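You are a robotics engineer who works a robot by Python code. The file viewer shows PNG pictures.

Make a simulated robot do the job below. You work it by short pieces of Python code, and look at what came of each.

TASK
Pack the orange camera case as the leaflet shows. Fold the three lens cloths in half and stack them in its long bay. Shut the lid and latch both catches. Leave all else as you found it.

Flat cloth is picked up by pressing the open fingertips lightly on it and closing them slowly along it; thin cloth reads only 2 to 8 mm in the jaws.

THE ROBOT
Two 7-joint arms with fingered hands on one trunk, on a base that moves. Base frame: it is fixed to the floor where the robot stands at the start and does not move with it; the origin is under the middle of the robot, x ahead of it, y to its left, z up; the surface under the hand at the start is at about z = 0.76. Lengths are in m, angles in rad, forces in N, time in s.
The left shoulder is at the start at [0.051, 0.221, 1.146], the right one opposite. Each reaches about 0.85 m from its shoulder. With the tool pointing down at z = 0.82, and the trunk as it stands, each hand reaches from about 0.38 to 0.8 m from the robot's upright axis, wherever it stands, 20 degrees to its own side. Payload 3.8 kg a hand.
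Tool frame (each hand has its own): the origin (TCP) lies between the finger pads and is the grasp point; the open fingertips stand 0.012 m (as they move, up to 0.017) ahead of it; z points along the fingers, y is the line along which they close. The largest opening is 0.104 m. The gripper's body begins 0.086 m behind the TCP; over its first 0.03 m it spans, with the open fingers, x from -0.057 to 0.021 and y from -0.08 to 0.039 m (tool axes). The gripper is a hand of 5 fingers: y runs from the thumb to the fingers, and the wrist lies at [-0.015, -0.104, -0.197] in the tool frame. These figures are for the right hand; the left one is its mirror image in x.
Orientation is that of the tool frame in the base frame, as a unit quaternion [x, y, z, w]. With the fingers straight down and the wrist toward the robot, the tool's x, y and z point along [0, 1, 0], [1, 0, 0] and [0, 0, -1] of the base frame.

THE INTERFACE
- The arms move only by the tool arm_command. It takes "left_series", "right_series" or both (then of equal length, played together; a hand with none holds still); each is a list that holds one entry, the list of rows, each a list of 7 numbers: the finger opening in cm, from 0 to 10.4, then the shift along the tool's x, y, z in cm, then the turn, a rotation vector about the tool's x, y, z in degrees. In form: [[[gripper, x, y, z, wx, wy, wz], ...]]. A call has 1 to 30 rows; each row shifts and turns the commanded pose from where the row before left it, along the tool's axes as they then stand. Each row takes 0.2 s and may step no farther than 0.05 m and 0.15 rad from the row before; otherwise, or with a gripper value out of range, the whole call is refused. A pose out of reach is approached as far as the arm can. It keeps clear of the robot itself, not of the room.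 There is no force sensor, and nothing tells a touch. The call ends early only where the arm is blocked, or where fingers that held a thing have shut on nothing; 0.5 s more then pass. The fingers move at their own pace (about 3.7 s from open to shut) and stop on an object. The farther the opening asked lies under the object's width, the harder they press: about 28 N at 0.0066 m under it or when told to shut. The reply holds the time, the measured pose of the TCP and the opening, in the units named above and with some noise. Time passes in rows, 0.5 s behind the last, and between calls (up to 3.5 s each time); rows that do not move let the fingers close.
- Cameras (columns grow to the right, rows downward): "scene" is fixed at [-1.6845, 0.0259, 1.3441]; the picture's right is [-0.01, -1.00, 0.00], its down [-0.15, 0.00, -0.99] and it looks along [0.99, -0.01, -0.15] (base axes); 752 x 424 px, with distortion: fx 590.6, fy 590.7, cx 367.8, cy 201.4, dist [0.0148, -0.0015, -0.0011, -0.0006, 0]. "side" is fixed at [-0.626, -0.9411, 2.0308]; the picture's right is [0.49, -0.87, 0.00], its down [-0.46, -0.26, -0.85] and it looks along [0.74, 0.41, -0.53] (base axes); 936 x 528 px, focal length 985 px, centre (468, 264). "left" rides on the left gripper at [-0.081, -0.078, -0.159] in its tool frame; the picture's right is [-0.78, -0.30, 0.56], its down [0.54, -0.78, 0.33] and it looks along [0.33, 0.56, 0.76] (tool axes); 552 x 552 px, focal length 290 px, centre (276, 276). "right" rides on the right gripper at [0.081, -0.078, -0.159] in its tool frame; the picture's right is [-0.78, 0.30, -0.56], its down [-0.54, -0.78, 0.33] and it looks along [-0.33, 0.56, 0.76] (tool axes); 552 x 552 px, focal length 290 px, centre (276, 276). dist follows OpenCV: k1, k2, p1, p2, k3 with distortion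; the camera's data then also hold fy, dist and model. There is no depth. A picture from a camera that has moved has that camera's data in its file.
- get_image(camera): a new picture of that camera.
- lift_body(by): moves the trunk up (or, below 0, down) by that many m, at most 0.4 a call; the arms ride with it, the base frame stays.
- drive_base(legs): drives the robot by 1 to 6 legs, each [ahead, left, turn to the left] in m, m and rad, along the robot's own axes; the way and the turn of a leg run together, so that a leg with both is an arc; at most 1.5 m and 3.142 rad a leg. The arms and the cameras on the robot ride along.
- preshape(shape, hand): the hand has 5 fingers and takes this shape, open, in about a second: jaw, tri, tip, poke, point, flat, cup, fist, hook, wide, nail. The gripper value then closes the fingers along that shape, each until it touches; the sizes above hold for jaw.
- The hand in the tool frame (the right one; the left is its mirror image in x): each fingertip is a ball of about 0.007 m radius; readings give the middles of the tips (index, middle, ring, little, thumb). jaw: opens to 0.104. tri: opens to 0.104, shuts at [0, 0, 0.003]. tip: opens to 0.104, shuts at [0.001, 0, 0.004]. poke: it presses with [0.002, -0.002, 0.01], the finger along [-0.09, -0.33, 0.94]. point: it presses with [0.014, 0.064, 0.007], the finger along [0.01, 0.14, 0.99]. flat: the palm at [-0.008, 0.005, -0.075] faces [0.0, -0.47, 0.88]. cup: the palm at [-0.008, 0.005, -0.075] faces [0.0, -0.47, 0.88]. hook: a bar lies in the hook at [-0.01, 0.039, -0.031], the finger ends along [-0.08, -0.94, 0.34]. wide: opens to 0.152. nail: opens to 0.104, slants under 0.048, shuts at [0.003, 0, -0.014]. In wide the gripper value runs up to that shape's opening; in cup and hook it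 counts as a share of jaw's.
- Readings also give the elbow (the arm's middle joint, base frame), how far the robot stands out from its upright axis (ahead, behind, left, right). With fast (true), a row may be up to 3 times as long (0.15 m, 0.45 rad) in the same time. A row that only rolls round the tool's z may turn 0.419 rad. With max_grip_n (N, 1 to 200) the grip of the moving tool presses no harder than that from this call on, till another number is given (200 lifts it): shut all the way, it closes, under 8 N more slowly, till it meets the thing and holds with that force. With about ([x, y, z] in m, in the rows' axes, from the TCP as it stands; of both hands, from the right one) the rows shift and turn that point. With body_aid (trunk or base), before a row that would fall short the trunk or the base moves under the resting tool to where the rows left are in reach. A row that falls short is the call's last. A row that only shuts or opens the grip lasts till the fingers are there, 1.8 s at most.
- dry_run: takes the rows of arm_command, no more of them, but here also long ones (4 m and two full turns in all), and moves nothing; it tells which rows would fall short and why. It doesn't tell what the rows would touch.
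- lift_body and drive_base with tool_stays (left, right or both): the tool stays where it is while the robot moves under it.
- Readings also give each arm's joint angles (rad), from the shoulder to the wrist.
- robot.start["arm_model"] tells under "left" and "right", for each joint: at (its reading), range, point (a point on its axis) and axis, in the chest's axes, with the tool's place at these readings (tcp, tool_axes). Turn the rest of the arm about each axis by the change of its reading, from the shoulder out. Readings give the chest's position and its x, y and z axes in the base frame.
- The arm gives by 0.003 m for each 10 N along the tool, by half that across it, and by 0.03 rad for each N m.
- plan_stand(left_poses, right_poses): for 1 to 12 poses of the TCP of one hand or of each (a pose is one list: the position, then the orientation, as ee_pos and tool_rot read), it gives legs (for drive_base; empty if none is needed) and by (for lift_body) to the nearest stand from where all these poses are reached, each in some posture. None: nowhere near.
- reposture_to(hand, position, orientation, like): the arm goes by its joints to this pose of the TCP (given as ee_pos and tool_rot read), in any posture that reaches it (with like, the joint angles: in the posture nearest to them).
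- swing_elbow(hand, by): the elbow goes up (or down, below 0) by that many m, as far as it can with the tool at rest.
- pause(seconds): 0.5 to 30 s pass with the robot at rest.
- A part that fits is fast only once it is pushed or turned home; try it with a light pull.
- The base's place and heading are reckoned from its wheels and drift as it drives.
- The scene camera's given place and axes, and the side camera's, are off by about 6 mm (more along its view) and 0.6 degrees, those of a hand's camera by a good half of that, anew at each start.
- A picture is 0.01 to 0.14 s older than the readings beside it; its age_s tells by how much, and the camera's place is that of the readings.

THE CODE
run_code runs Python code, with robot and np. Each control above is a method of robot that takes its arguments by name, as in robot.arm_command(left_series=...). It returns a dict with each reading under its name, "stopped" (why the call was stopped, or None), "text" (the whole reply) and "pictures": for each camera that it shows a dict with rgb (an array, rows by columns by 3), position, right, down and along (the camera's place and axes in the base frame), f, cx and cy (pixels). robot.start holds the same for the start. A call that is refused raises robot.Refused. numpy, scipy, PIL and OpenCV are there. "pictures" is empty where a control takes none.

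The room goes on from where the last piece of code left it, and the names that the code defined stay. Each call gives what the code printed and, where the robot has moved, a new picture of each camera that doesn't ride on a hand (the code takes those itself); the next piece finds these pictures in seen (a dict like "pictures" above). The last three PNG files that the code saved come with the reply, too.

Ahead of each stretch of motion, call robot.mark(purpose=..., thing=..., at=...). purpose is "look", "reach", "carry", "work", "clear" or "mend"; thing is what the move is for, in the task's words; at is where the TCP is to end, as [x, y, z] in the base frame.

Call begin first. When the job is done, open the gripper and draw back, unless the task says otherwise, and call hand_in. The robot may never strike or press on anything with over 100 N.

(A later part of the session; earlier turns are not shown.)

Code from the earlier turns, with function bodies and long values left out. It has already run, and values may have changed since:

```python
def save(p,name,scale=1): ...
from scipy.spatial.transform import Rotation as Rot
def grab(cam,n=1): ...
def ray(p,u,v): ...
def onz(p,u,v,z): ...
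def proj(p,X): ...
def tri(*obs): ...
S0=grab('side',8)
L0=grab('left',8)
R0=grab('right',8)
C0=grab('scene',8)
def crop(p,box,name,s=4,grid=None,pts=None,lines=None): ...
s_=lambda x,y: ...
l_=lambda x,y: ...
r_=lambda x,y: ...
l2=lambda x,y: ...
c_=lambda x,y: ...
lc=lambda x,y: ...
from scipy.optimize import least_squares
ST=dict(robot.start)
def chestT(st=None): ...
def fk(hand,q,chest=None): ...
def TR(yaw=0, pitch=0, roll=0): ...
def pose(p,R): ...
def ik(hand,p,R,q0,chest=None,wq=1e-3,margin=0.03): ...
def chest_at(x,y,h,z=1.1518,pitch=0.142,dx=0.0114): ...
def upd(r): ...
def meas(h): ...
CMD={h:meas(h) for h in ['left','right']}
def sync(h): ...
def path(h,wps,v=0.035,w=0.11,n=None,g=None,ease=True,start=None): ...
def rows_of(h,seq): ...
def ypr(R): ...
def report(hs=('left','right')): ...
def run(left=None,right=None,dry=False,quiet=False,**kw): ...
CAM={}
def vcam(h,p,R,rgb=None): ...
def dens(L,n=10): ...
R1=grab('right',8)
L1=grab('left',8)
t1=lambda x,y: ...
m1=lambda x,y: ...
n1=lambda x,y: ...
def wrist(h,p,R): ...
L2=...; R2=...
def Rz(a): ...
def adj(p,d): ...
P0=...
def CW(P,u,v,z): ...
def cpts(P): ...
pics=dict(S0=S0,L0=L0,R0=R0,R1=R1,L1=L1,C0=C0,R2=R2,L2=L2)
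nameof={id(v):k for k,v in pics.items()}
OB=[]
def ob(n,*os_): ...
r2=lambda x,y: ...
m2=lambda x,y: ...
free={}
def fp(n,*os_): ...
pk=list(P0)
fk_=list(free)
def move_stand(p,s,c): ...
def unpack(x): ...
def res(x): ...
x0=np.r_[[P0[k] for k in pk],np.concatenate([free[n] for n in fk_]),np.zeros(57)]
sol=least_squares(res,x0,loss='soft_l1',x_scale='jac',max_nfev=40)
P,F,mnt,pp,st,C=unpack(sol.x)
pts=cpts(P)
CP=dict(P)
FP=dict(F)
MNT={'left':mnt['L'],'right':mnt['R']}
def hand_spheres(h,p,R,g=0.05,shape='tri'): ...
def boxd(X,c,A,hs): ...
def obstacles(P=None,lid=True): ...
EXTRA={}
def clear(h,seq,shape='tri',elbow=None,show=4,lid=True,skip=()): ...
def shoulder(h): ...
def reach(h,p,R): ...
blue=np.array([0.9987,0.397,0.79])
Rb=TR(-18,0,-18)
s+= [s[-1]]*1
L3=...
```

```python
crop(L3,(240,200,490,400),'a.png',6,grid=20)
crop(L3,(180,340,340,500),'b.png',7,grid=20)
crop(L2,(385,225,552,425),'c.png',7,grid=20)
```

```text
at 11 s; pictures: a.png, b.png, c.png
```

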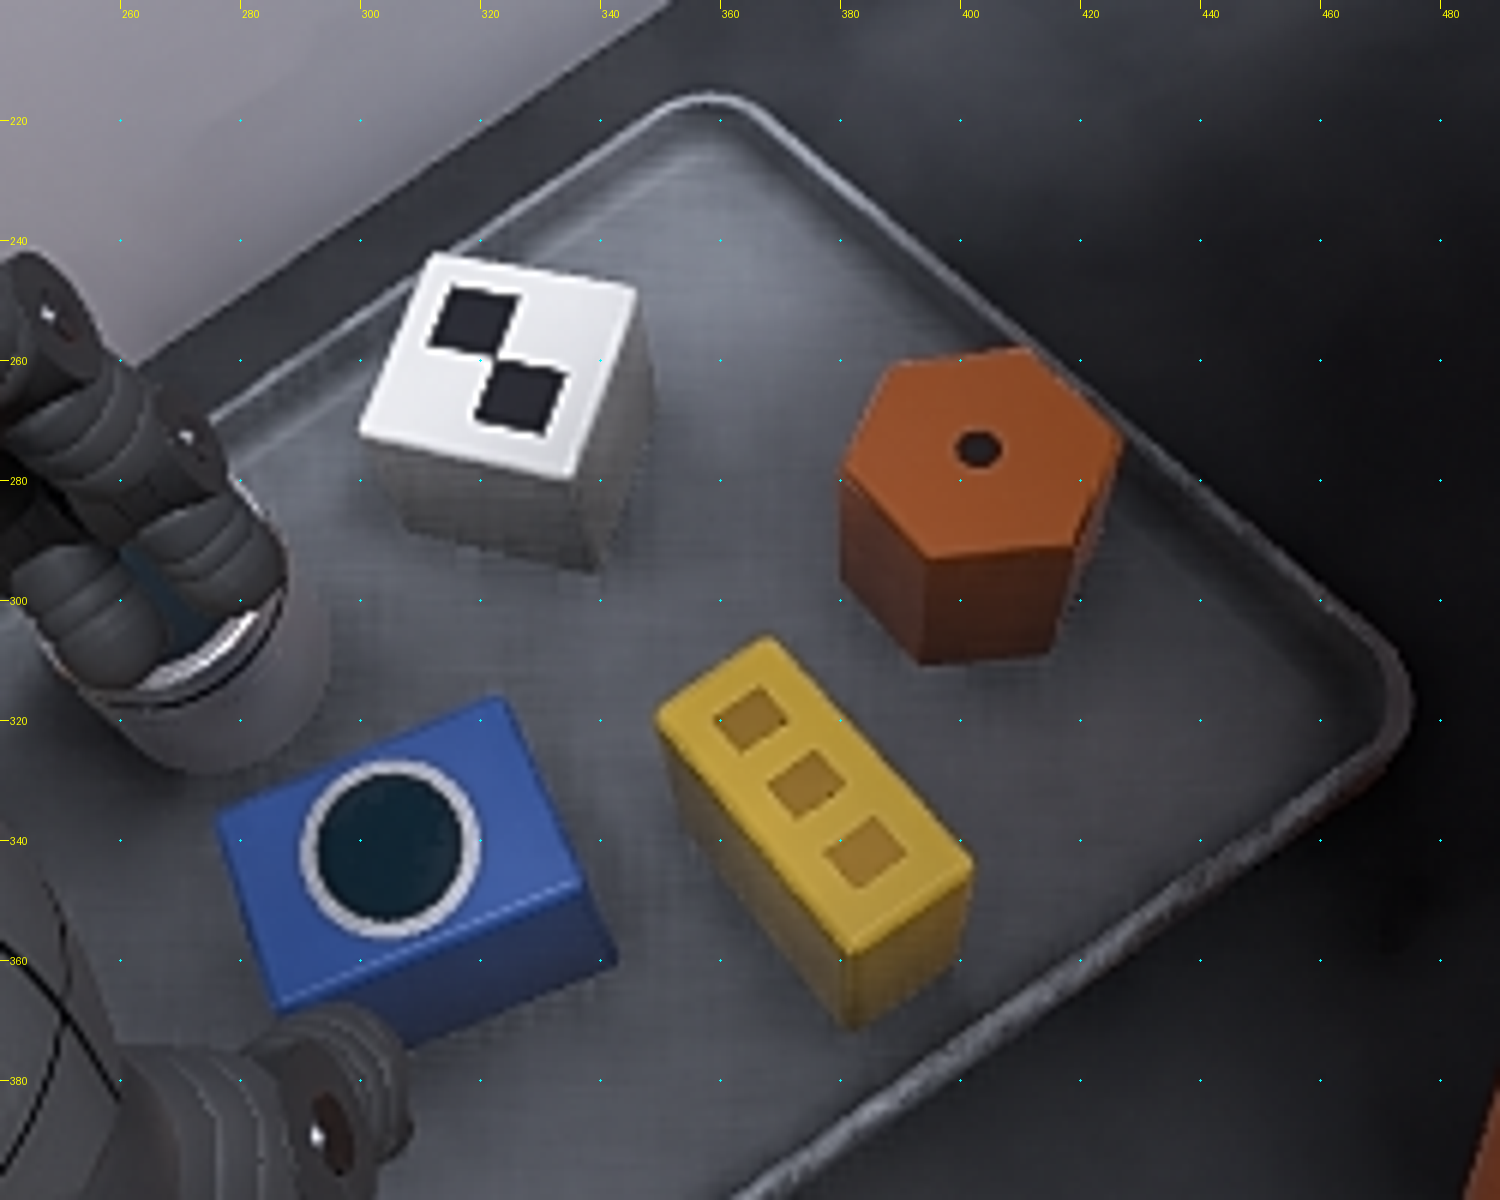

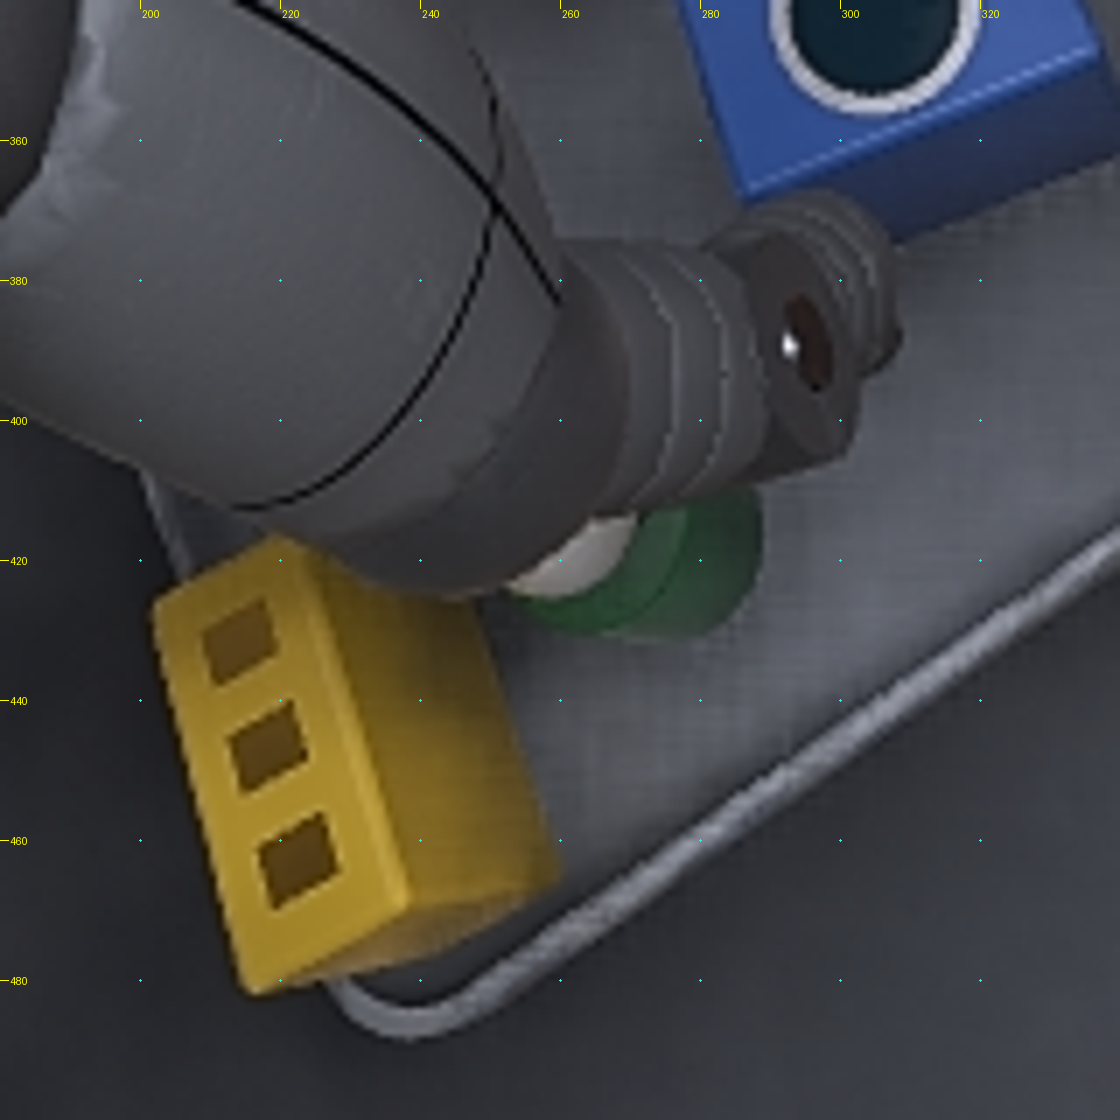

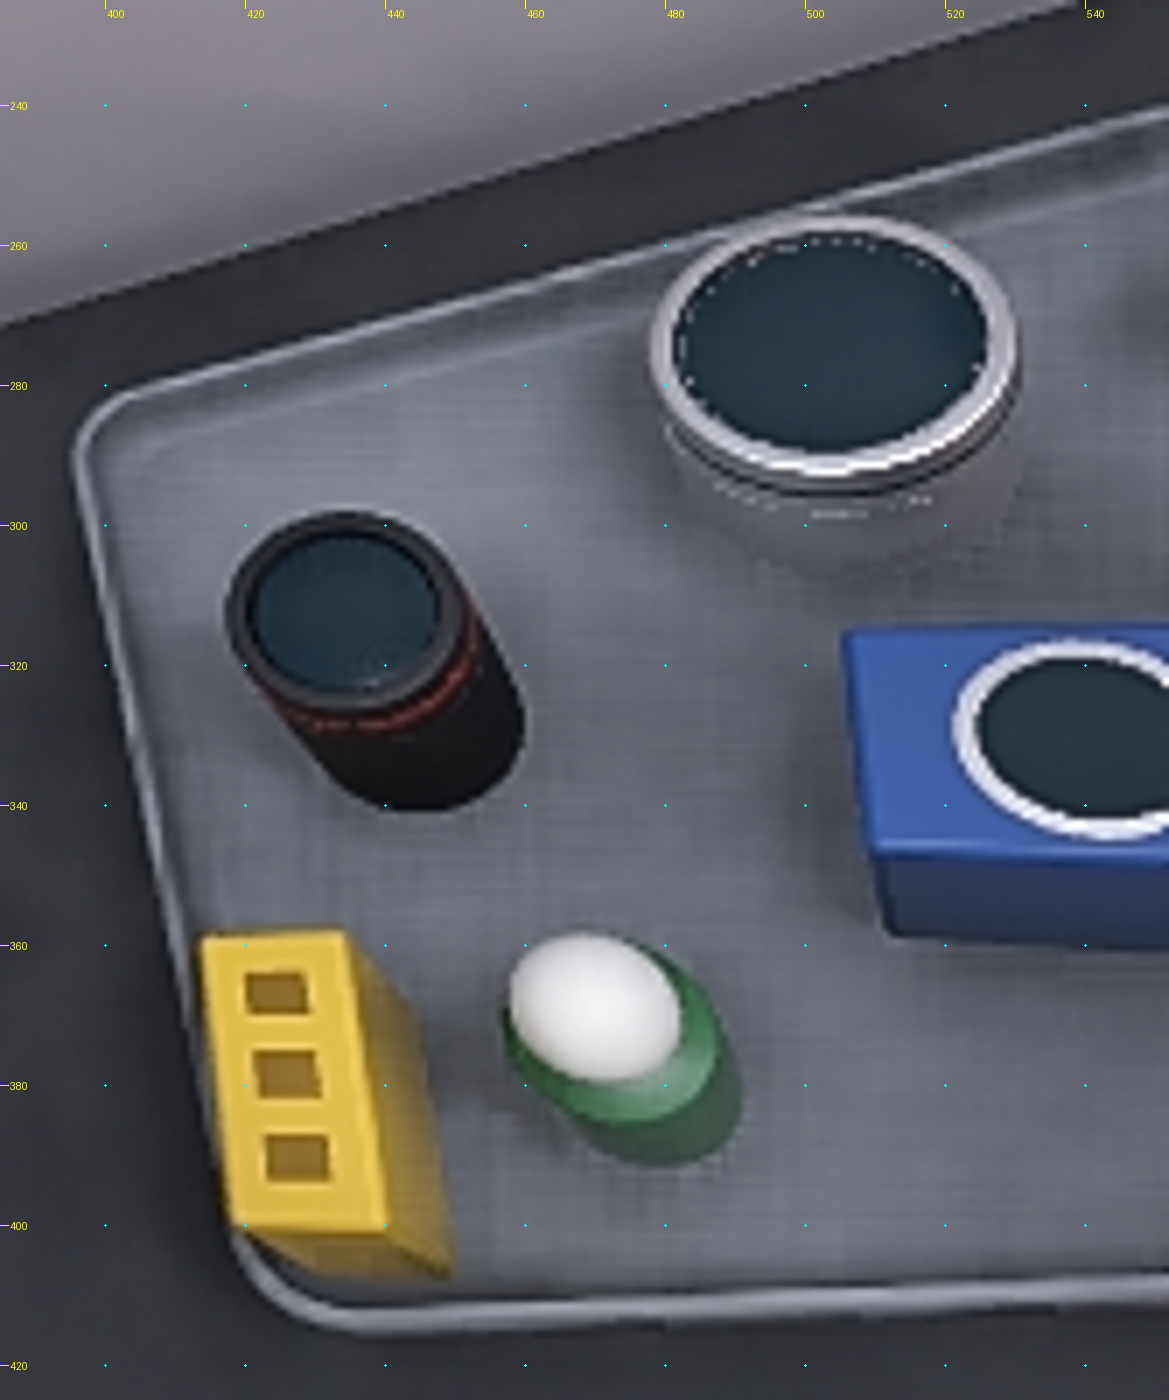

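```python
a3=lambda x,y:('L3',240+x/6,200+y/6); b3=lambda x,y:('L3',180+x/7,340+y/7); c2=lambda x,y:('L2',385+x/7,225+y/7)
T1=lambda x,y:('L1',360+x/8,40+y/8); LC=lambda x,y:('L0',160+x/10,110+y/10); M2=lambda x,y:('L2',x/2.5,y/2.5); M1=lambda x,y:('L1',x/2.5,y/2.5)
PT=dict(zf=0.758,
 blue_x=0.9987,blue_y=0.397,blue_a=-18,blue_l=0.030,blue_w=0.045,blue_h=0.04,
 bat1_x=0.977,bat1_y=0.497,bat1_a=-12,bat2_x=0.97,bat2_y=0.343,bat2_a=-1,bat_l=0.04,bat_w=0.018,bat_h=0.045,
 chg_x=1.045,chg_y=0.328,chg_a=-58,chg_l=0.036,chg_w=0.036,chg_h=0.035,
 hex_x=1.0,hex_y=0.28,hex_a=-40,hex_r=0.021,hex_h=0.04,
 sil_x=1.061,sil_y=0.397,sil_r=0.021,sil_h=0.036,blk_x=1.0395,blk_y=0.468,blk_r=0.014,blk_h=0.047,grn_x=0.9786,grn_y=0.459,grn_r=0.012,grn_h=0.034,ball_h=0.043)
def local_pts(T,n):
    k='bat' if n.startswith('bat') else n; h=T[k+'_h']; o={'c':np.array([0,0,h])}
    if k in('blue','bat','chg'):
        for s,(i,j) in dict(BL=(1,1),BR=(1,-1),FR=(-1,-1),FL=(-1,1)).items():
            o[s]=np.array([i*T[k+'_l']/2,j*T[k+'_w']/2,h]); o[s+'b']=np.array([i*T[k+'_l']/2,j*T[k+'_w']/2,0])
    if k=='hex':
        for i in range(6):
            a=np.radians(30+60*i);o['v%d'%i]=np.array([T['hex_r']*np.cos(a),T['hex_r']*np.sin(a),h]);o['v%db'%i]=o['v%d'%i]*[1,1,0]
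    if k=='grn': o['ball']=np.array([0,0,T['ball_h']])
    return o
def ppose(T,n): return np.array([T[n+'_x'],T[n+'_y'],T['zf']]),Rz(T.get(n+'_a',0))
NAMES=['blue','bat1','bat2','chg','hex','sil','blk','grn']
TO=[]
def tob(n,k,*os_):
    for o in os_: TO.append((n,k)+tuple(o))
tob('blue','BL',a3(214,818),c2(841,628),T1(618,556));tob('blue','BR',a3(501,694),T1(901,470));tob('blue','FR',a3(583,883),T1(882,593));tob('blue','FL',a3(277,1010),c2(868,858),T1(586,677));tob('blue','FRb',a3(619,963),T1(915,787));tob('blue','FLb',c2(886,937),T1(640,846));tob('blue','c',a3(390,849),T1(743,569))
tob('bat1','BL',b3(150,601),c2(200,936),T1(146,833));tob('bat1','BR',b3(303,520),c2(346,930),T1(238,807));tob('bat1','FR',b3(412,909),c2(388,1234),T1(220,958));tob('bat1','FL',b3(248,999),c2(231,1230),T1(121,982));tob('bat1','FRb',b3(565,883),c2(456,1277));tob('bat1','c',b3(268,746),c2(286,1075),T1(180,892))
tob('bat2','BL',a3(652,713),T1(1013,466));tob('bat2','BR',a3(769,632),T1(1161,407));tob('bat2','FR',a3(976,862),T1(1206,563));tob('bat2','FL',a3(851,956),T1(1049,628));tob('bat2','FLb',a3(852,1033));tob('bat2','c',a3(805,784),T1(1103,508))
tob('chg','BL',a3(431,251),T1(1106,136));tob('chg','BR',a3(638,288),T1(1290,160));tob('chg','FR',a3(572,479),T1(1097,329));tob('chg','FL',a3(358,434),T1(926,300));tob('chg','FRb',a3(598,574));tob('chg','FLb',a3(408,534),T1(953,463));tob('chg','c',a3(497,358),T1(1099,227))
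tob('hex','v0',a3(892,364));tob('hex','v5',a3(1029,346));tob('hex','v4',a3(1123,438));tob('hex','v3',a3(1075,546));tob('hex','v2',a3(926,560));tob('hex','v1',a3(840,467));tob('hex','v2b',a3(920,666));tob('hex','v3b',a3(1050,653));tob('hex','v1b',a3(840,577));tob('hex','c',a3(979,449))
tob('grn','ball',c2(596,1007),T1(388,806),LC(353,592))
tob('sil','top',c2(649,352),c2(1019,345),c2(835,213),c2(830,478),c2(700,440),c2(970,255),T1(555,455),T1(802,355),T1(690,322),T1(620,489));tob('sil','bot',a3(210,773),a3(331,660),a3(290,745),c2(860,578))
tob('blk','top',c2(224,608),c2(345,509),c2(466,610),c2(345,711),T1(216,655),T1(335,563),T1(260,688));tob('blk','bot',c2(420,811),c2(525,720),c2(495,783),T1(325,862))
tob('grn','bot',c2(665,1166),c2(744,1090),c2(720,1145),T1(435,1016),T1(500,985),b3(763,540),b3(725,622));tob('grn','top',c2(620,1122),c2(718,1050),c2(501,1015),T1(385,903),b3(675,565))
tpics=dict(L0=L0,L1=L1,L2=L2,L3=L3); tk=list(PT)
ANG=np.linspace(0,2*np.pi,73)
def circ_res(cam,o,R,r,z,u,v):
    O,d=ray(cam,u,v);Ol=(O-o)@R;dl=d@R;t=(z-Ol[2])/dl[2];X=Ol+t*dl;rr=np.hypot(X[0],X[1])
    Y=np.array([X[0]*r/rr,X[1]*r/rr,z]);Y2=Y+1e-4*np.array([-X[1],X[0],0])/rr
    a,b=proj(cam,o+R@Y),proj(cam,o+R@Y2);tt=(b-a)/np.linalg.norm(b-a)
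    return (u-a[0])*tt[1]-(v-a[1])*tt[0]
def part_res(T,n,k,cam,o,R,u,v):
    if k in('top','bot'): return [circ_res(cam,o,R,T[n+'_r'],T[n+'_h'] if k=='top' else 0,u,v)]
    return list(proj(cam,o+R@local_pts(T,n)[k])-[u,v])
def tunp(x):
    T=dict(zip(tk,x));i=len(tk);m=x[i:i+6];i+=6;C={}
    pp={k:x[i+6*j:i+6*j+6] for j,k in enumerate(tpics)};i+=6*len(tpics);st=x[i:i+3]
    for k,p in tpics.items():
        q=adj(p,m+pp[k]);C[k]=move_stand(q,st,(0.265,0.133)) if k in('L0','L1') else q
    return T,m,pp,st,C
def tres(x):
    T,m,pp,st,C=tunp(x);r=[]
    for n,k,c,u,v in TO: r+=[e/0.35 for e in part_res(T,n,k,C[c],*ppose(T,n),u,v)]
    r+=list((m-MNT['left']*0.5)/np.array([.005]*3+[.003]*3))
    for k in tpics: r+=list(pp[k]/np.array([.003]*3+[.0015]*3)*(3 if k=='L3' else 1))
    r+=list((pp['L1']-pp['L2'])/np.array([.0015]*3+[.0006]*3))
    r+=list(st/np.array([.005,.005,.006]))
    return np.array(r)
x0=np.r_[[PT[k] for k in tk],np.zeros(6+24+3)]
sol=least_squares(tres,x0,loss='soft_l1',x_scale='jac',max_nfev=40)
T,m,pp,st,C=tunp(sol.x)
print({k:round(float(v),4) for k,v in T.items()});print(m,pp,st)
print([(n,k,c,np.round(part_res(T,n,k,C[c],*ppose(T,n),u,v),1).tolist()) for n,k,c,u,v in TO if np.linalg.norm(part_res(T,n,k,C[c],*ppose(T,n),u,v))>0.8])
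def ring(c,r,n):
    n=n/np.linalg.norm(n);a=np.cross(n,[0,0,1.]);a/=np.linalg.norm(a);b=np.cross(n,a);return [c+r*(a*np.cos(t)+b*np.sin(t)) for t in ANG]
def tiprings(cam,h='left',r=0.007):
    p,R=meas(h);return [ring(p+R@np.array(t),r,p+R@np.array(t)-cam['position']) for t in np.array(ST[h+'_fingertips'])[[0,1,4]]]
def part_lines(T,n,o,R):
    k='bat' if n.startswith('bat') else n;lp=local_pts(T,n);W=lambda X:o+R@X
    if k in('blue','bat','chg','hex'):
        ks=['BL','BR','FR','FL'] if k!='hex' else ['v%d'%i for i in range(6)]
        return [[W(lp[a]) for a in ks+ks[:1]],[W(lp[a+'b']) for a in ks+ks[:1]]]+[[W(lp[a]),W(lp[a+'b'])] for a in ks]
    return [[W(np.array([T[n+'_r']*np.cos(t),T[n+'_r']*np.sin(t),z])) for t in ANG] for z in (0,T[n+'_h'])]
crop(C['L3'],(200,220,440,480),'a.png',5,lines=tiprings(C['L3'])+sum([part_lines(T,n,*ppose(T,n)) for n in NAMES],[]))
```

```text
{'zf': 0.7578, 'blue_x': 0.996, 'blue_y': 0.3939, 'blue_a': -17.9352, 'blue_l': 0.0295, 'blue_w': 0.0447, 'blue_h': 0.0429, 'bat1_x': 0.9754, 'bat1_y': 0.4938, 'bat1_a': -11.6606, 'bat2_x': 0.9653, 'bat2_y': 0.3477, 'bat2_a': -5.4482, 'bat_l': 0.0395, 'bat_w': 0.0193, 'bat_h': 0.0465, 'chg_x': 1.0502, 'chg_y': 0.3298, 'chg_a': -58.6522, 'chg_l': 0.0363, 'chg_w': 0.0358, 'chg_h': 0.0355, 'hex_x': 0.9867, 'hex_y': 0.2931, 'hex_a': -37.9707, 'hex_r': 0.0189, 'hex_h': 0.0377, 'sil_x': 1.0594, 'sil_y': 0.3948, 'sil_r': 0.0209, 'sil_h': 0.0383, 'blk_x': 1.0378, 'blk_y': 0.4654, 'blk_r': 0.0163, 'blk_h': 0.0474, 'grn_x': 0.9769, 'grn_y': 0.4555, 'grn_r': 0.0123, 'grn_h': 0.0326, 'ball_h': 0.0441}
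[ 0.0039 -0.0046 -0.0003  0.0012 -0.0012 -0.0007] {'L0': array([ 0.0006,  0.0042,  0.0011,  0.001 , -0.0003,  0.0001]), 'L1': array([ 0.0009, -0.0006, -0.0033,  0.    , -0.0001,  0.0001]), 'L2': array([ 0.0006, -0.0005, -0.0029,  0.0003, -0.    ,  0.0002]), 'L3': array([-0.0001, -0.0002,  0.0004, -0.0001,  0.    , -0.0001])} [0.0006 0.0007 0.0022]
[('blue', 'FL', 'L2', [0.1, -1.0])]
at 11 s; pictures: a.png
```

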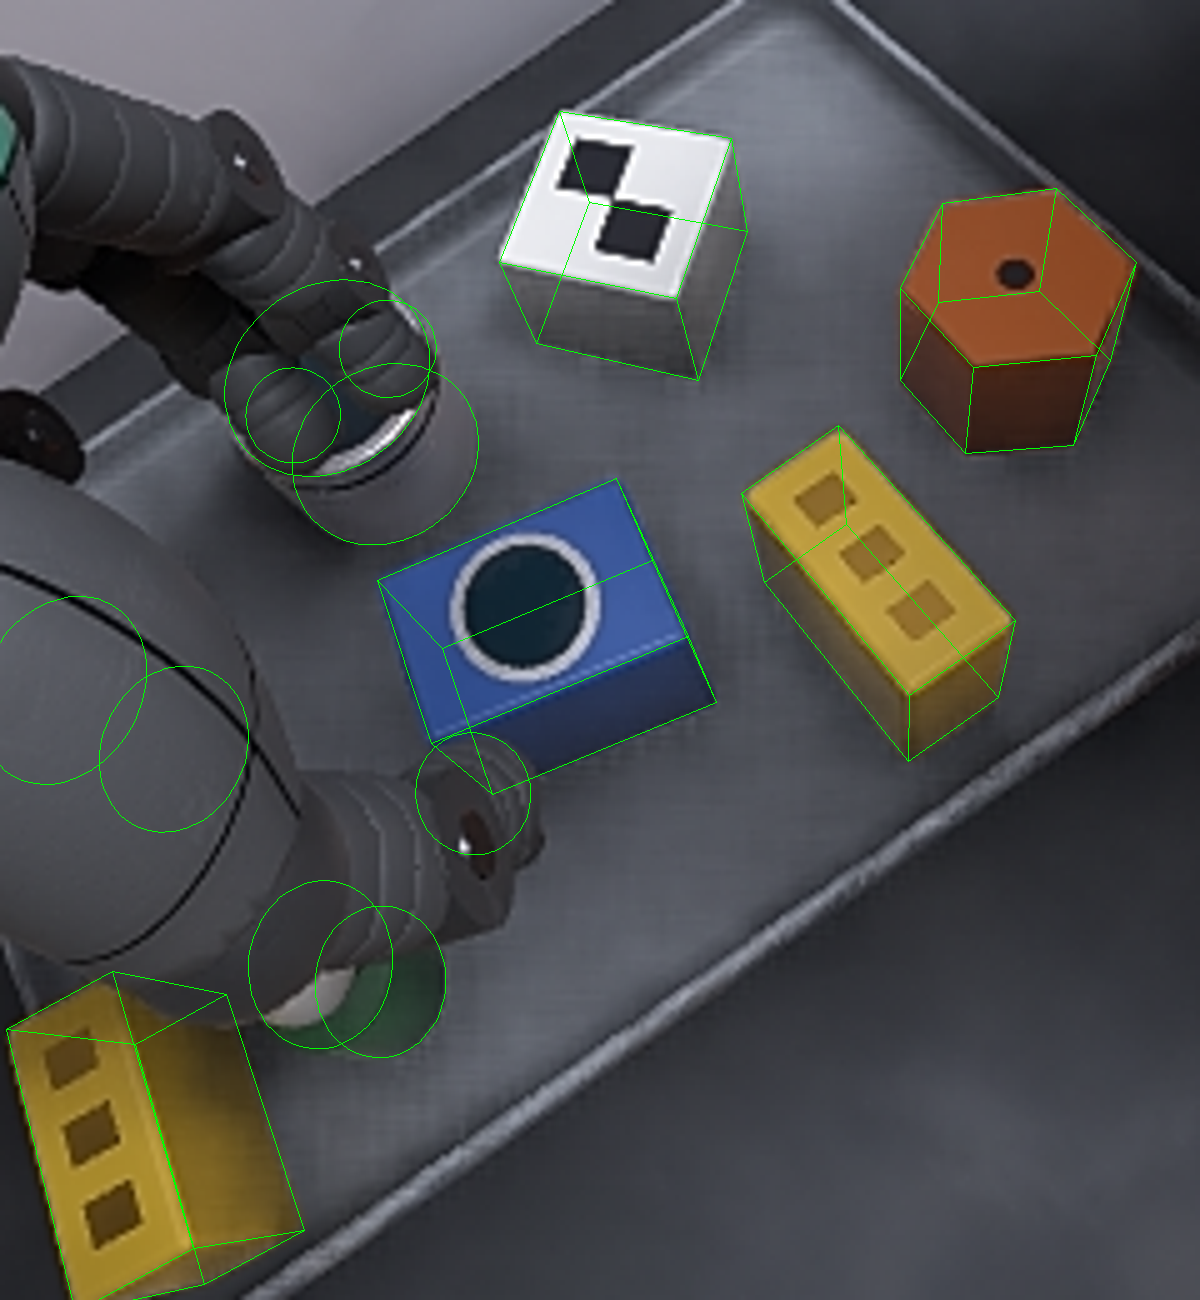

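```python
TT=dict(T); MNT['left']=m.copy()
print([k for k in robot.get_image(camera='left').keys()])
Rb=TR(-18,0,-18)
gb=np.array([T['blue_x'],T['blue_y'],0.795])+Rz(-18)@np.array([-0.0007,0.001,0])
s=path('left',[(gb+[0,0,0.025],Rb),(gb,Rb)],v=0.018,g=3.85)
clear('left',s,elbow=ST['left_elbow'])
if run(s,dry=True):
    run(s); print(ST['left_fingertips'])
    L4=grab('left',6); c=adj(L4,MNT['left'])
    crop(c,(190,230,420,440),'a.png',6,grid=20,lines=tiprings(c)+sum([part_lines(T,n,*ppose(T,n))[:1] for n in NAMES],[]))
```

```text
['stopped', 'text', 'taken', 'pictures']
clear: [('lid', np.float64(0.028), 'cam', 4), ('wall', np.float64(0.077), 'finger', 2), ('wL', np.float64(0.107), 'thumb', 4), ('wB', np.float64(0.107), 'thumb', 4)]
DRY 5 rows: every row is in reach
NOTE ["left joints allow a turn about the tool's z of: [0.175, -1.396]"]
left pos [0.9955 0.395  0.7983] ypr [-18.    0.4 -17.9] err [-0.1 -0.1  3.3] [-0.4  0.1  0.1] grip 0.0384 q [ 1.03  0.52 -0.17  0.65  1.03 -1.11 -0.48] elbow [0.596, 0.442, 1.0078]
t 12.4 base [0.2647, 0.1327, -0.173] chest [0.2791, 0.1298, 1.1517] stopped None
[[-0.0092, 0.0262, 0.0043], [0.0089, 0.0249, 0.0037], [0.0254, -0.0066, -0.0554], [0.0356, -0.0075, -0.0618], [-0.0003, -0.0273, 0.0032]]
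at 13 s; pictures: scene, side, a.png
```

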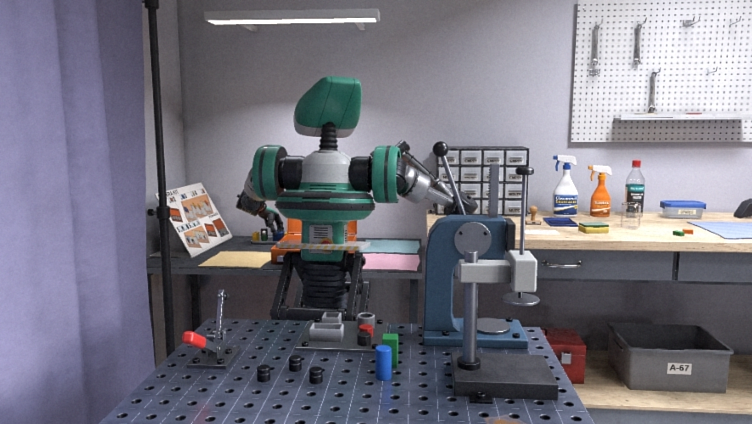

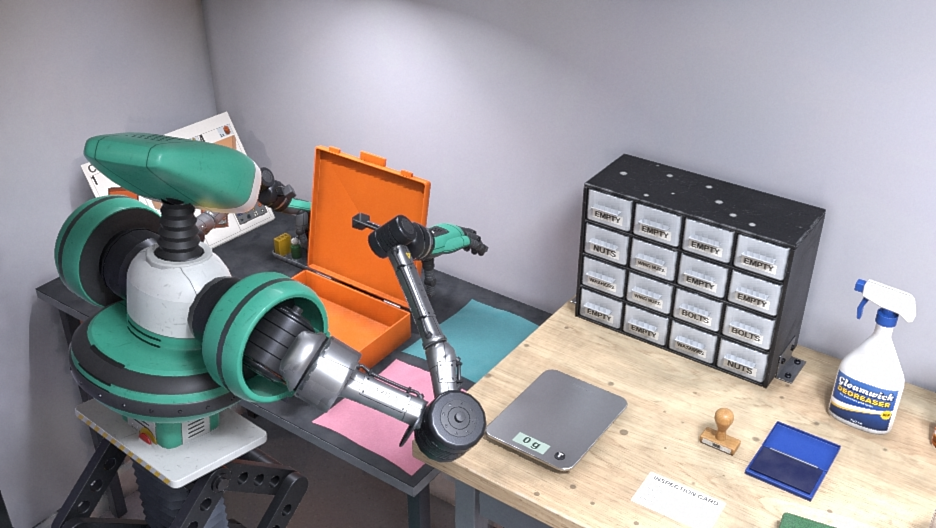

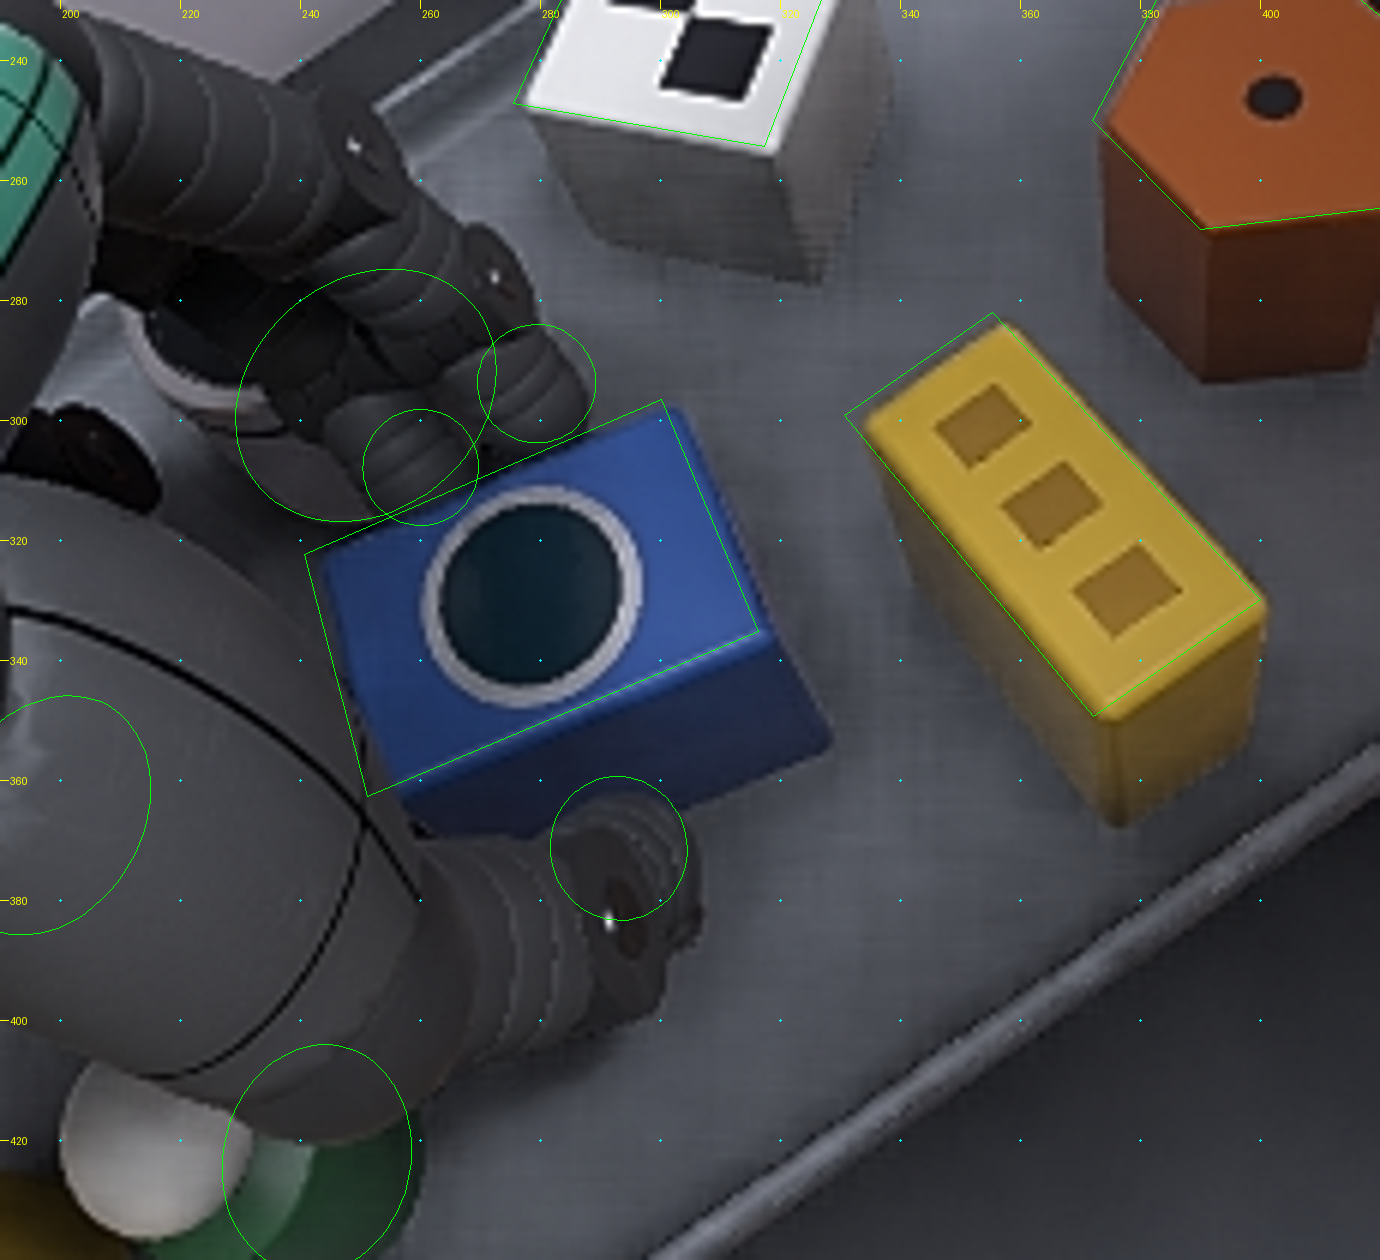

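```python
def toolof(h,p):
    c,M=CAM[h];A=np.array([p['right'],p['down'],p['along']]);R=A.T@np.linalg.inv(M.T);U,_,Vt=np.linalg.svd(R);R=U@Vt
    return p['position']-R@c,R
for nm,p in dict(L0=L0,L1=L1,L2=L2,L3=L3,L4=L4).items():
    a,b=toolof('left',p);print(nm,a,ypr(b).round(2))
ps=[robot.get_image(camera='left') for i in range(4)]
print([ (p['taken'],p['pictures']['left']['position']) for p in ps])
print(CMD['left'][0])
crop(c,(170,230,330,350),'a.png',9,grid=20,lines=part_lines(T,'sil',*ppose(T,'sil')))
```

```text
L0 [0.4081 0.2959 0.9867] [-0.33 -0.4  -0.24]
L1 [0.6291 0.5301 0.9797] [21.75  7.95  0.05]
L2 [0.9816 0.5452 0.9795] [11.78  8.05  0.08]
L3 [0.9929 0.4052 0.8562] [-18.05   0.04 -17.86]
L4 [0.9958 0.3948 0.7979] [-17.97   0.37 -17.85]
[('', array([0.9102, 0.3917, 0.9729])), ('', array([0.9102, 0.3917, 0.9729])), ('', array([0.9102, 0.3917, 0.9729])), ('', array([0.9102, 0.3917, 0.9729]))]
[0.9956 0.3951 0.795 ]
at 13 s; pictures: a.png
```

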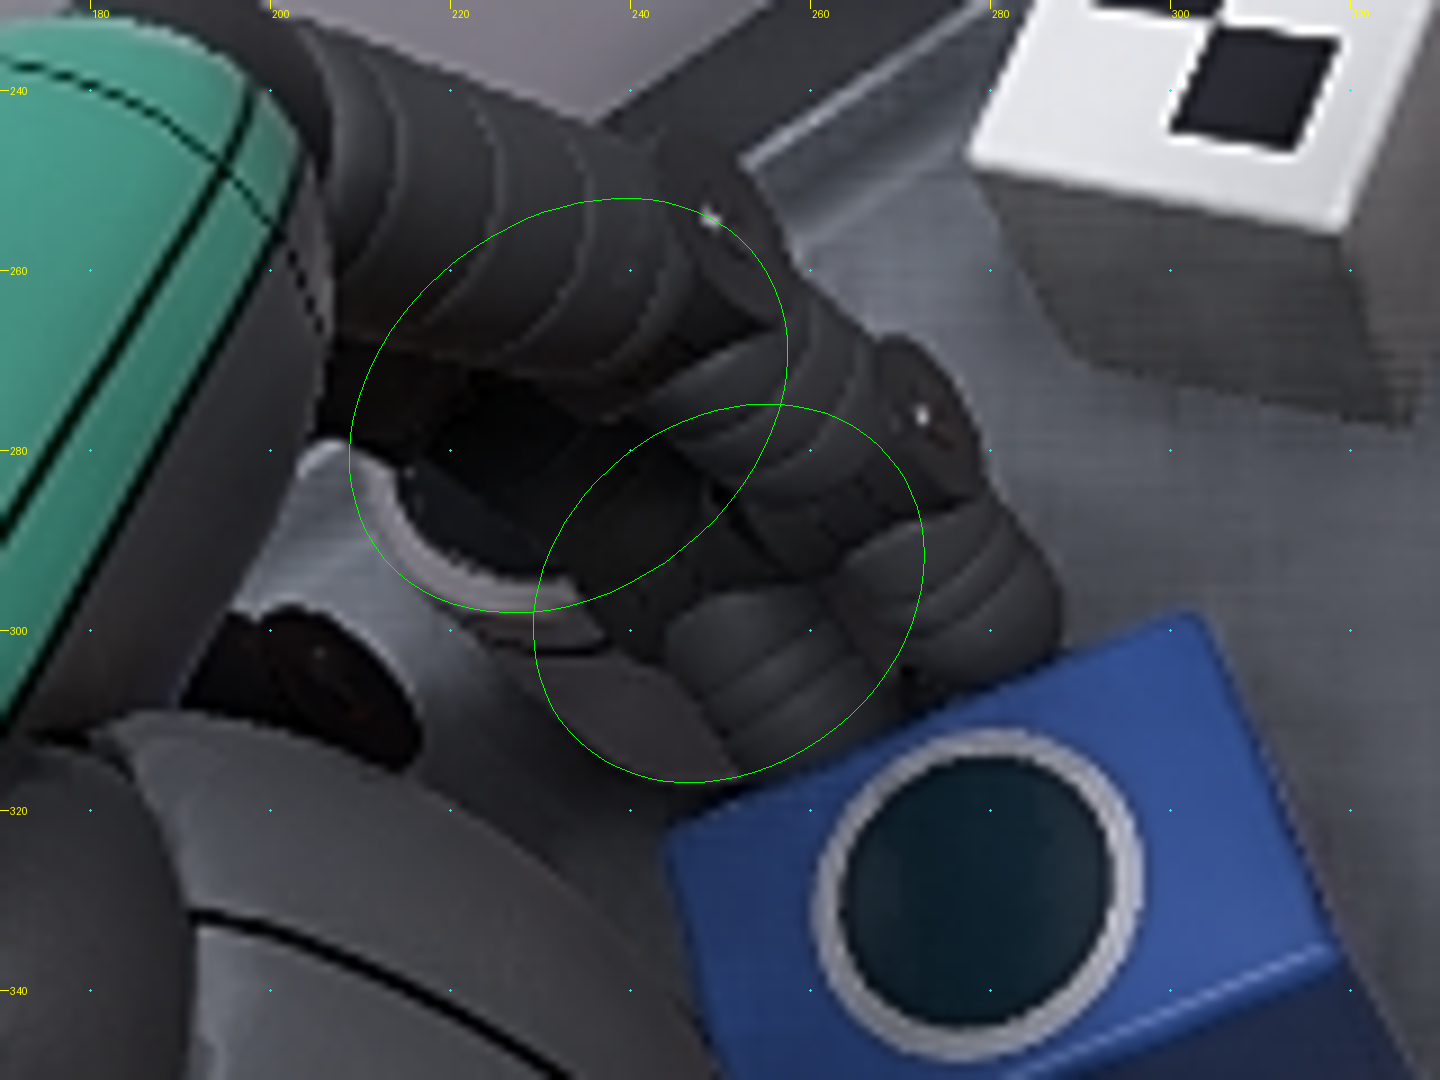

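```python
s=[(gb+[0,0,0.003],Rb,3.85),(gb+[0,0,0.003],Rb,3.3),(gb+[0,0,0.001],Rb,3.3),(gb+[0,0,0.001],Rb,0),(gb+[0,0,0.001],Rb,0)]
run(s,max_grip_n=12); print(ST['left_fingertips'])
L5=grab('left',6); c=adj(L5,MNT['left'])
crop(c,(190,230,420,440),'a.png',6,grid=20,lines=tiprings(c)+sum([part_lines(T,n,*ppose(T,n))[:2] for n in NAMES],[]))
```

```text
NOTE ["left joints allow a turn about the tool's z of: [0.175, -1.396]"]
left pos [0.9952 0.3954 0.7974] ypr [-17.9   0.  -17.9] err [-0.4  0.3  1.4] [-0.   0.1 -0. ] grip 0.0296 q [ 1.03  0.52 -0.18  0.65  1.02 -1.12 -0.48] elbow [0.596, 0.442, 1.0078]
t 14.5 base [0.2647, 0.1327, -0.173] chest [0.28, 0.1301, 1.1517] stopped None
[[-0.0083, 0.0224, 0.0042], [0.0092, 0.0222, 0.0042], [0.025, -0.0074, -0.0623], [0.0354, -0.0076, -0.0676], [-0.0007, -0.0199, 0.002]]
at 14 s; pictures: scene, side, a.png
```

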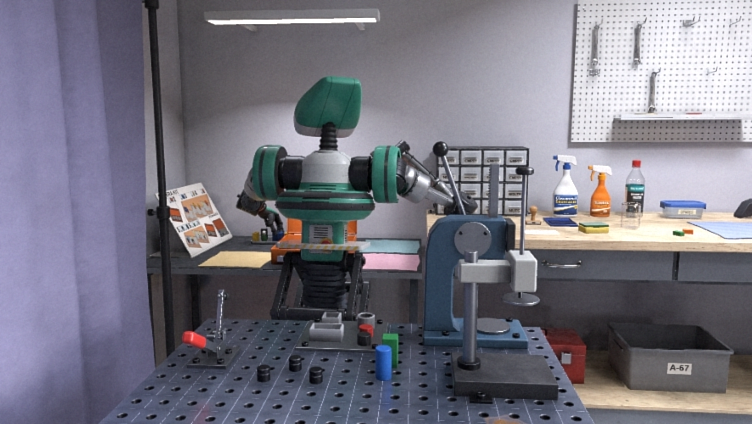

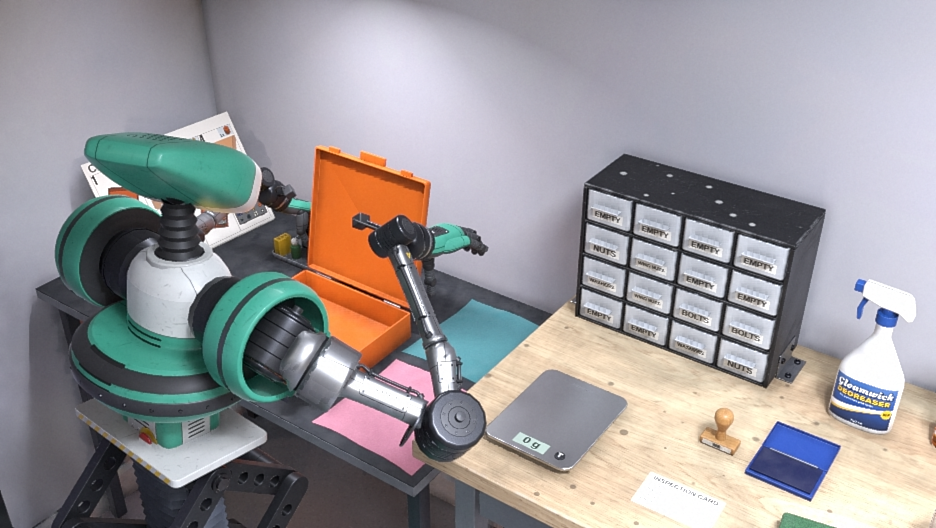

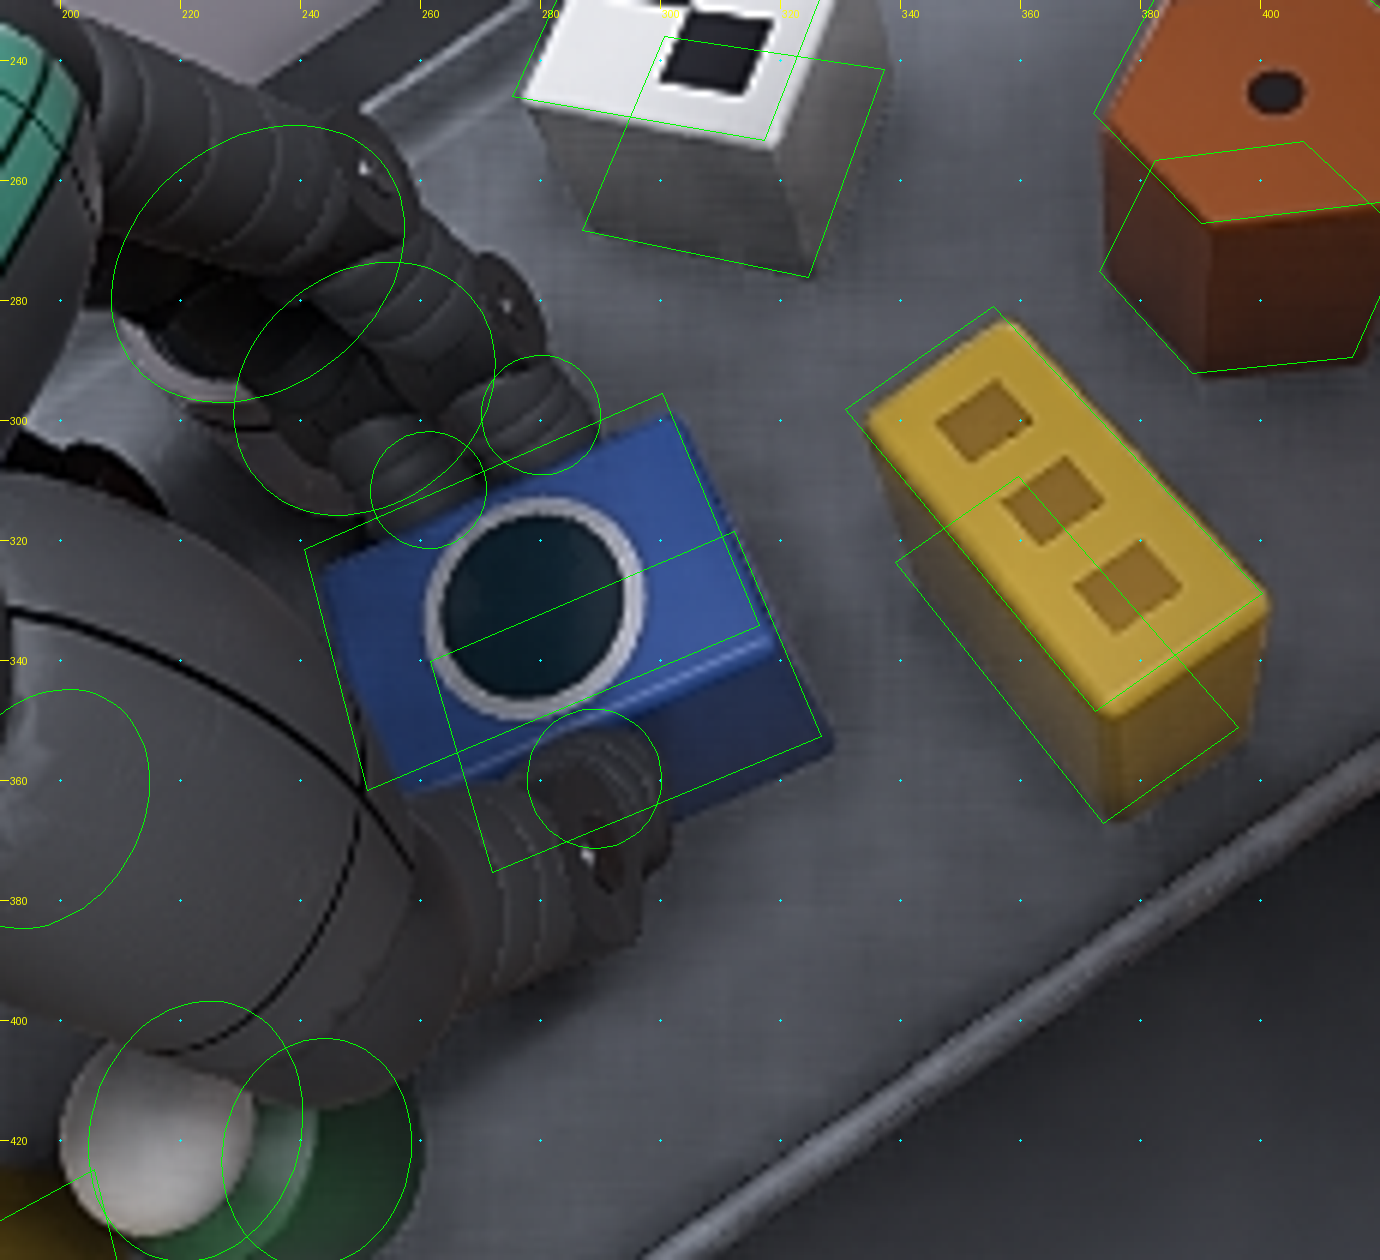

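```python
pk_=CW(CP,0.0875,0.266,0.045)
robot.mark(purpose='carry',thing='blue camera body',at=pk_.tolist())
s=path('left',[(gb+[-0.002,0.002,0.04],Rb),(gb+[-0.03,0.018,0.075],Rb),((0.86,0.42,0.875),TR(-14,0,-18)),((0.76,0.385,0.87),TR(-9,0,-18))],v=0.03,g=0)
clear('left',s,elbow=ST['left_elbow'])
if run(s,dry=True):
    run(s)
    r=upd(robot.lift_body(by=0.08,tool_stays='left')); print(r['text']); sync('right'); report()
    L6=grab('left',6); c=adj(L6,MNT['left']); crop(c,(0,0,552,552),'a.png',2.5,pts=list(cpts(CP).values()))
```

```text
clear: [('lid', np.float64(0.029), 'cam', 0), ('wL', np.float64(0.051), 'finger', 11), ('wall', np.float64(0.077), 'finger', 0), ('div', np.float64(0.082), 'thumb', 11)]
DRY 12 rows: every row is in reach
NOTE ["left joints allow a turn about the tool's z of: [3.316, -2.443]"]
left pos [0.7597 0.3852 0.8706] ypr [ -8.9  -0.1 -18.1] err [-0.3  0.2  0.6] [ 0.  -0.1 -0.1] grip 0.0292 q [-0.09  0.72  0.4   2.14  1.02 -1.32  0.26] elbow [0.3691, 0.5431, 0.9338]
t 17.8 base [0.2647, 0.1327, -0.173] chest [0.2798, 0.1302, 1.1519] stopped None
time_s: 19.8
left_ee_pos: [0.7596, 0.3844, 0.869]
left_tool_rot: [0.75, 0.643, -0.12, 0.102]
left_grip_width: 0.0286
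left_shape: tri
left_fingertips: [[-0.0084, 0.0204, 0.004], [0.0087, 0.0214, 0.0033], [0.0246, -0.0048, -0.0658], [0.0375, -0.0056, -0.0707], [-0.0007, -0.0199, 0.002]]
left_joint angles: [-0.141, 0.625, 0.248, 1.943, 0.916, -1.145, 0.131]
left_elbow: [0.3469, 0.522, 0.997]
right_ee_pos: [0.7074, -0.1484, 1.1389]
right_tool_rot: [0.754, 0.634, 0.111, 0.133]
right_grip_width: 0.1037
right_shape: jaw
right_fingertips: [[0.0064, 0.0579, 0.0028], [-0.0109, 0.0587, 0.0044], [-0.0278, 0.0582, -0.0003], [-0.0429, 0.0567, -0.0193], [-0.0004, -0.0589, 0.0016]]
right_joint angles: [0.674, 0.771, -0.309, 2.361, 0.529, -1.655, 0.707]
right_elbow: [0.3689, -0.3102, 1.0711]
trunk travel left (down, up): [-0.304, 0.152]
robot x, y, heading: [0.2647, 0.1327, -0.173]
stands out: [0.55, 0.35, 0.46, 0.5]
chest position: [0.2577, 0.1342, 1.2332]
chest axes: [[0.9829, -0.1731, -0.0626], [0.1734, 0.9849, -0.0001], [0.0617, -0.0107, 0.998]]
left pos [0.7596 0.3844 0.869 ] ypr [ -8.8  -0.1 -18.1] err [-0.4 -0.6 -1. ] [ 0.  -0.1 -0.2] grip 0.0286 q [-0.14  0.62  0.25  1.94  0.92 -1.14  0.13] elbow [0.3469, 0.522, 0.997]
right pos [ 0.7074 -0.1484  1.1389] ypr [-9.9 19.9 -0.1] err [0. 0. 0.] [0. 0. 0.] grip 0.1037 q [ 0.67  0.77 -0.31  2.36  0.53 -1.66  0.71] elbow [0.3689, -0.3102, 1.0711]
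t 19.8 base [0.2647, 0.1327, -0.173] chest [0.2577, 0.1342, 1.2332] stopped None
at 20 s; pictures: scene, side, a.png
```

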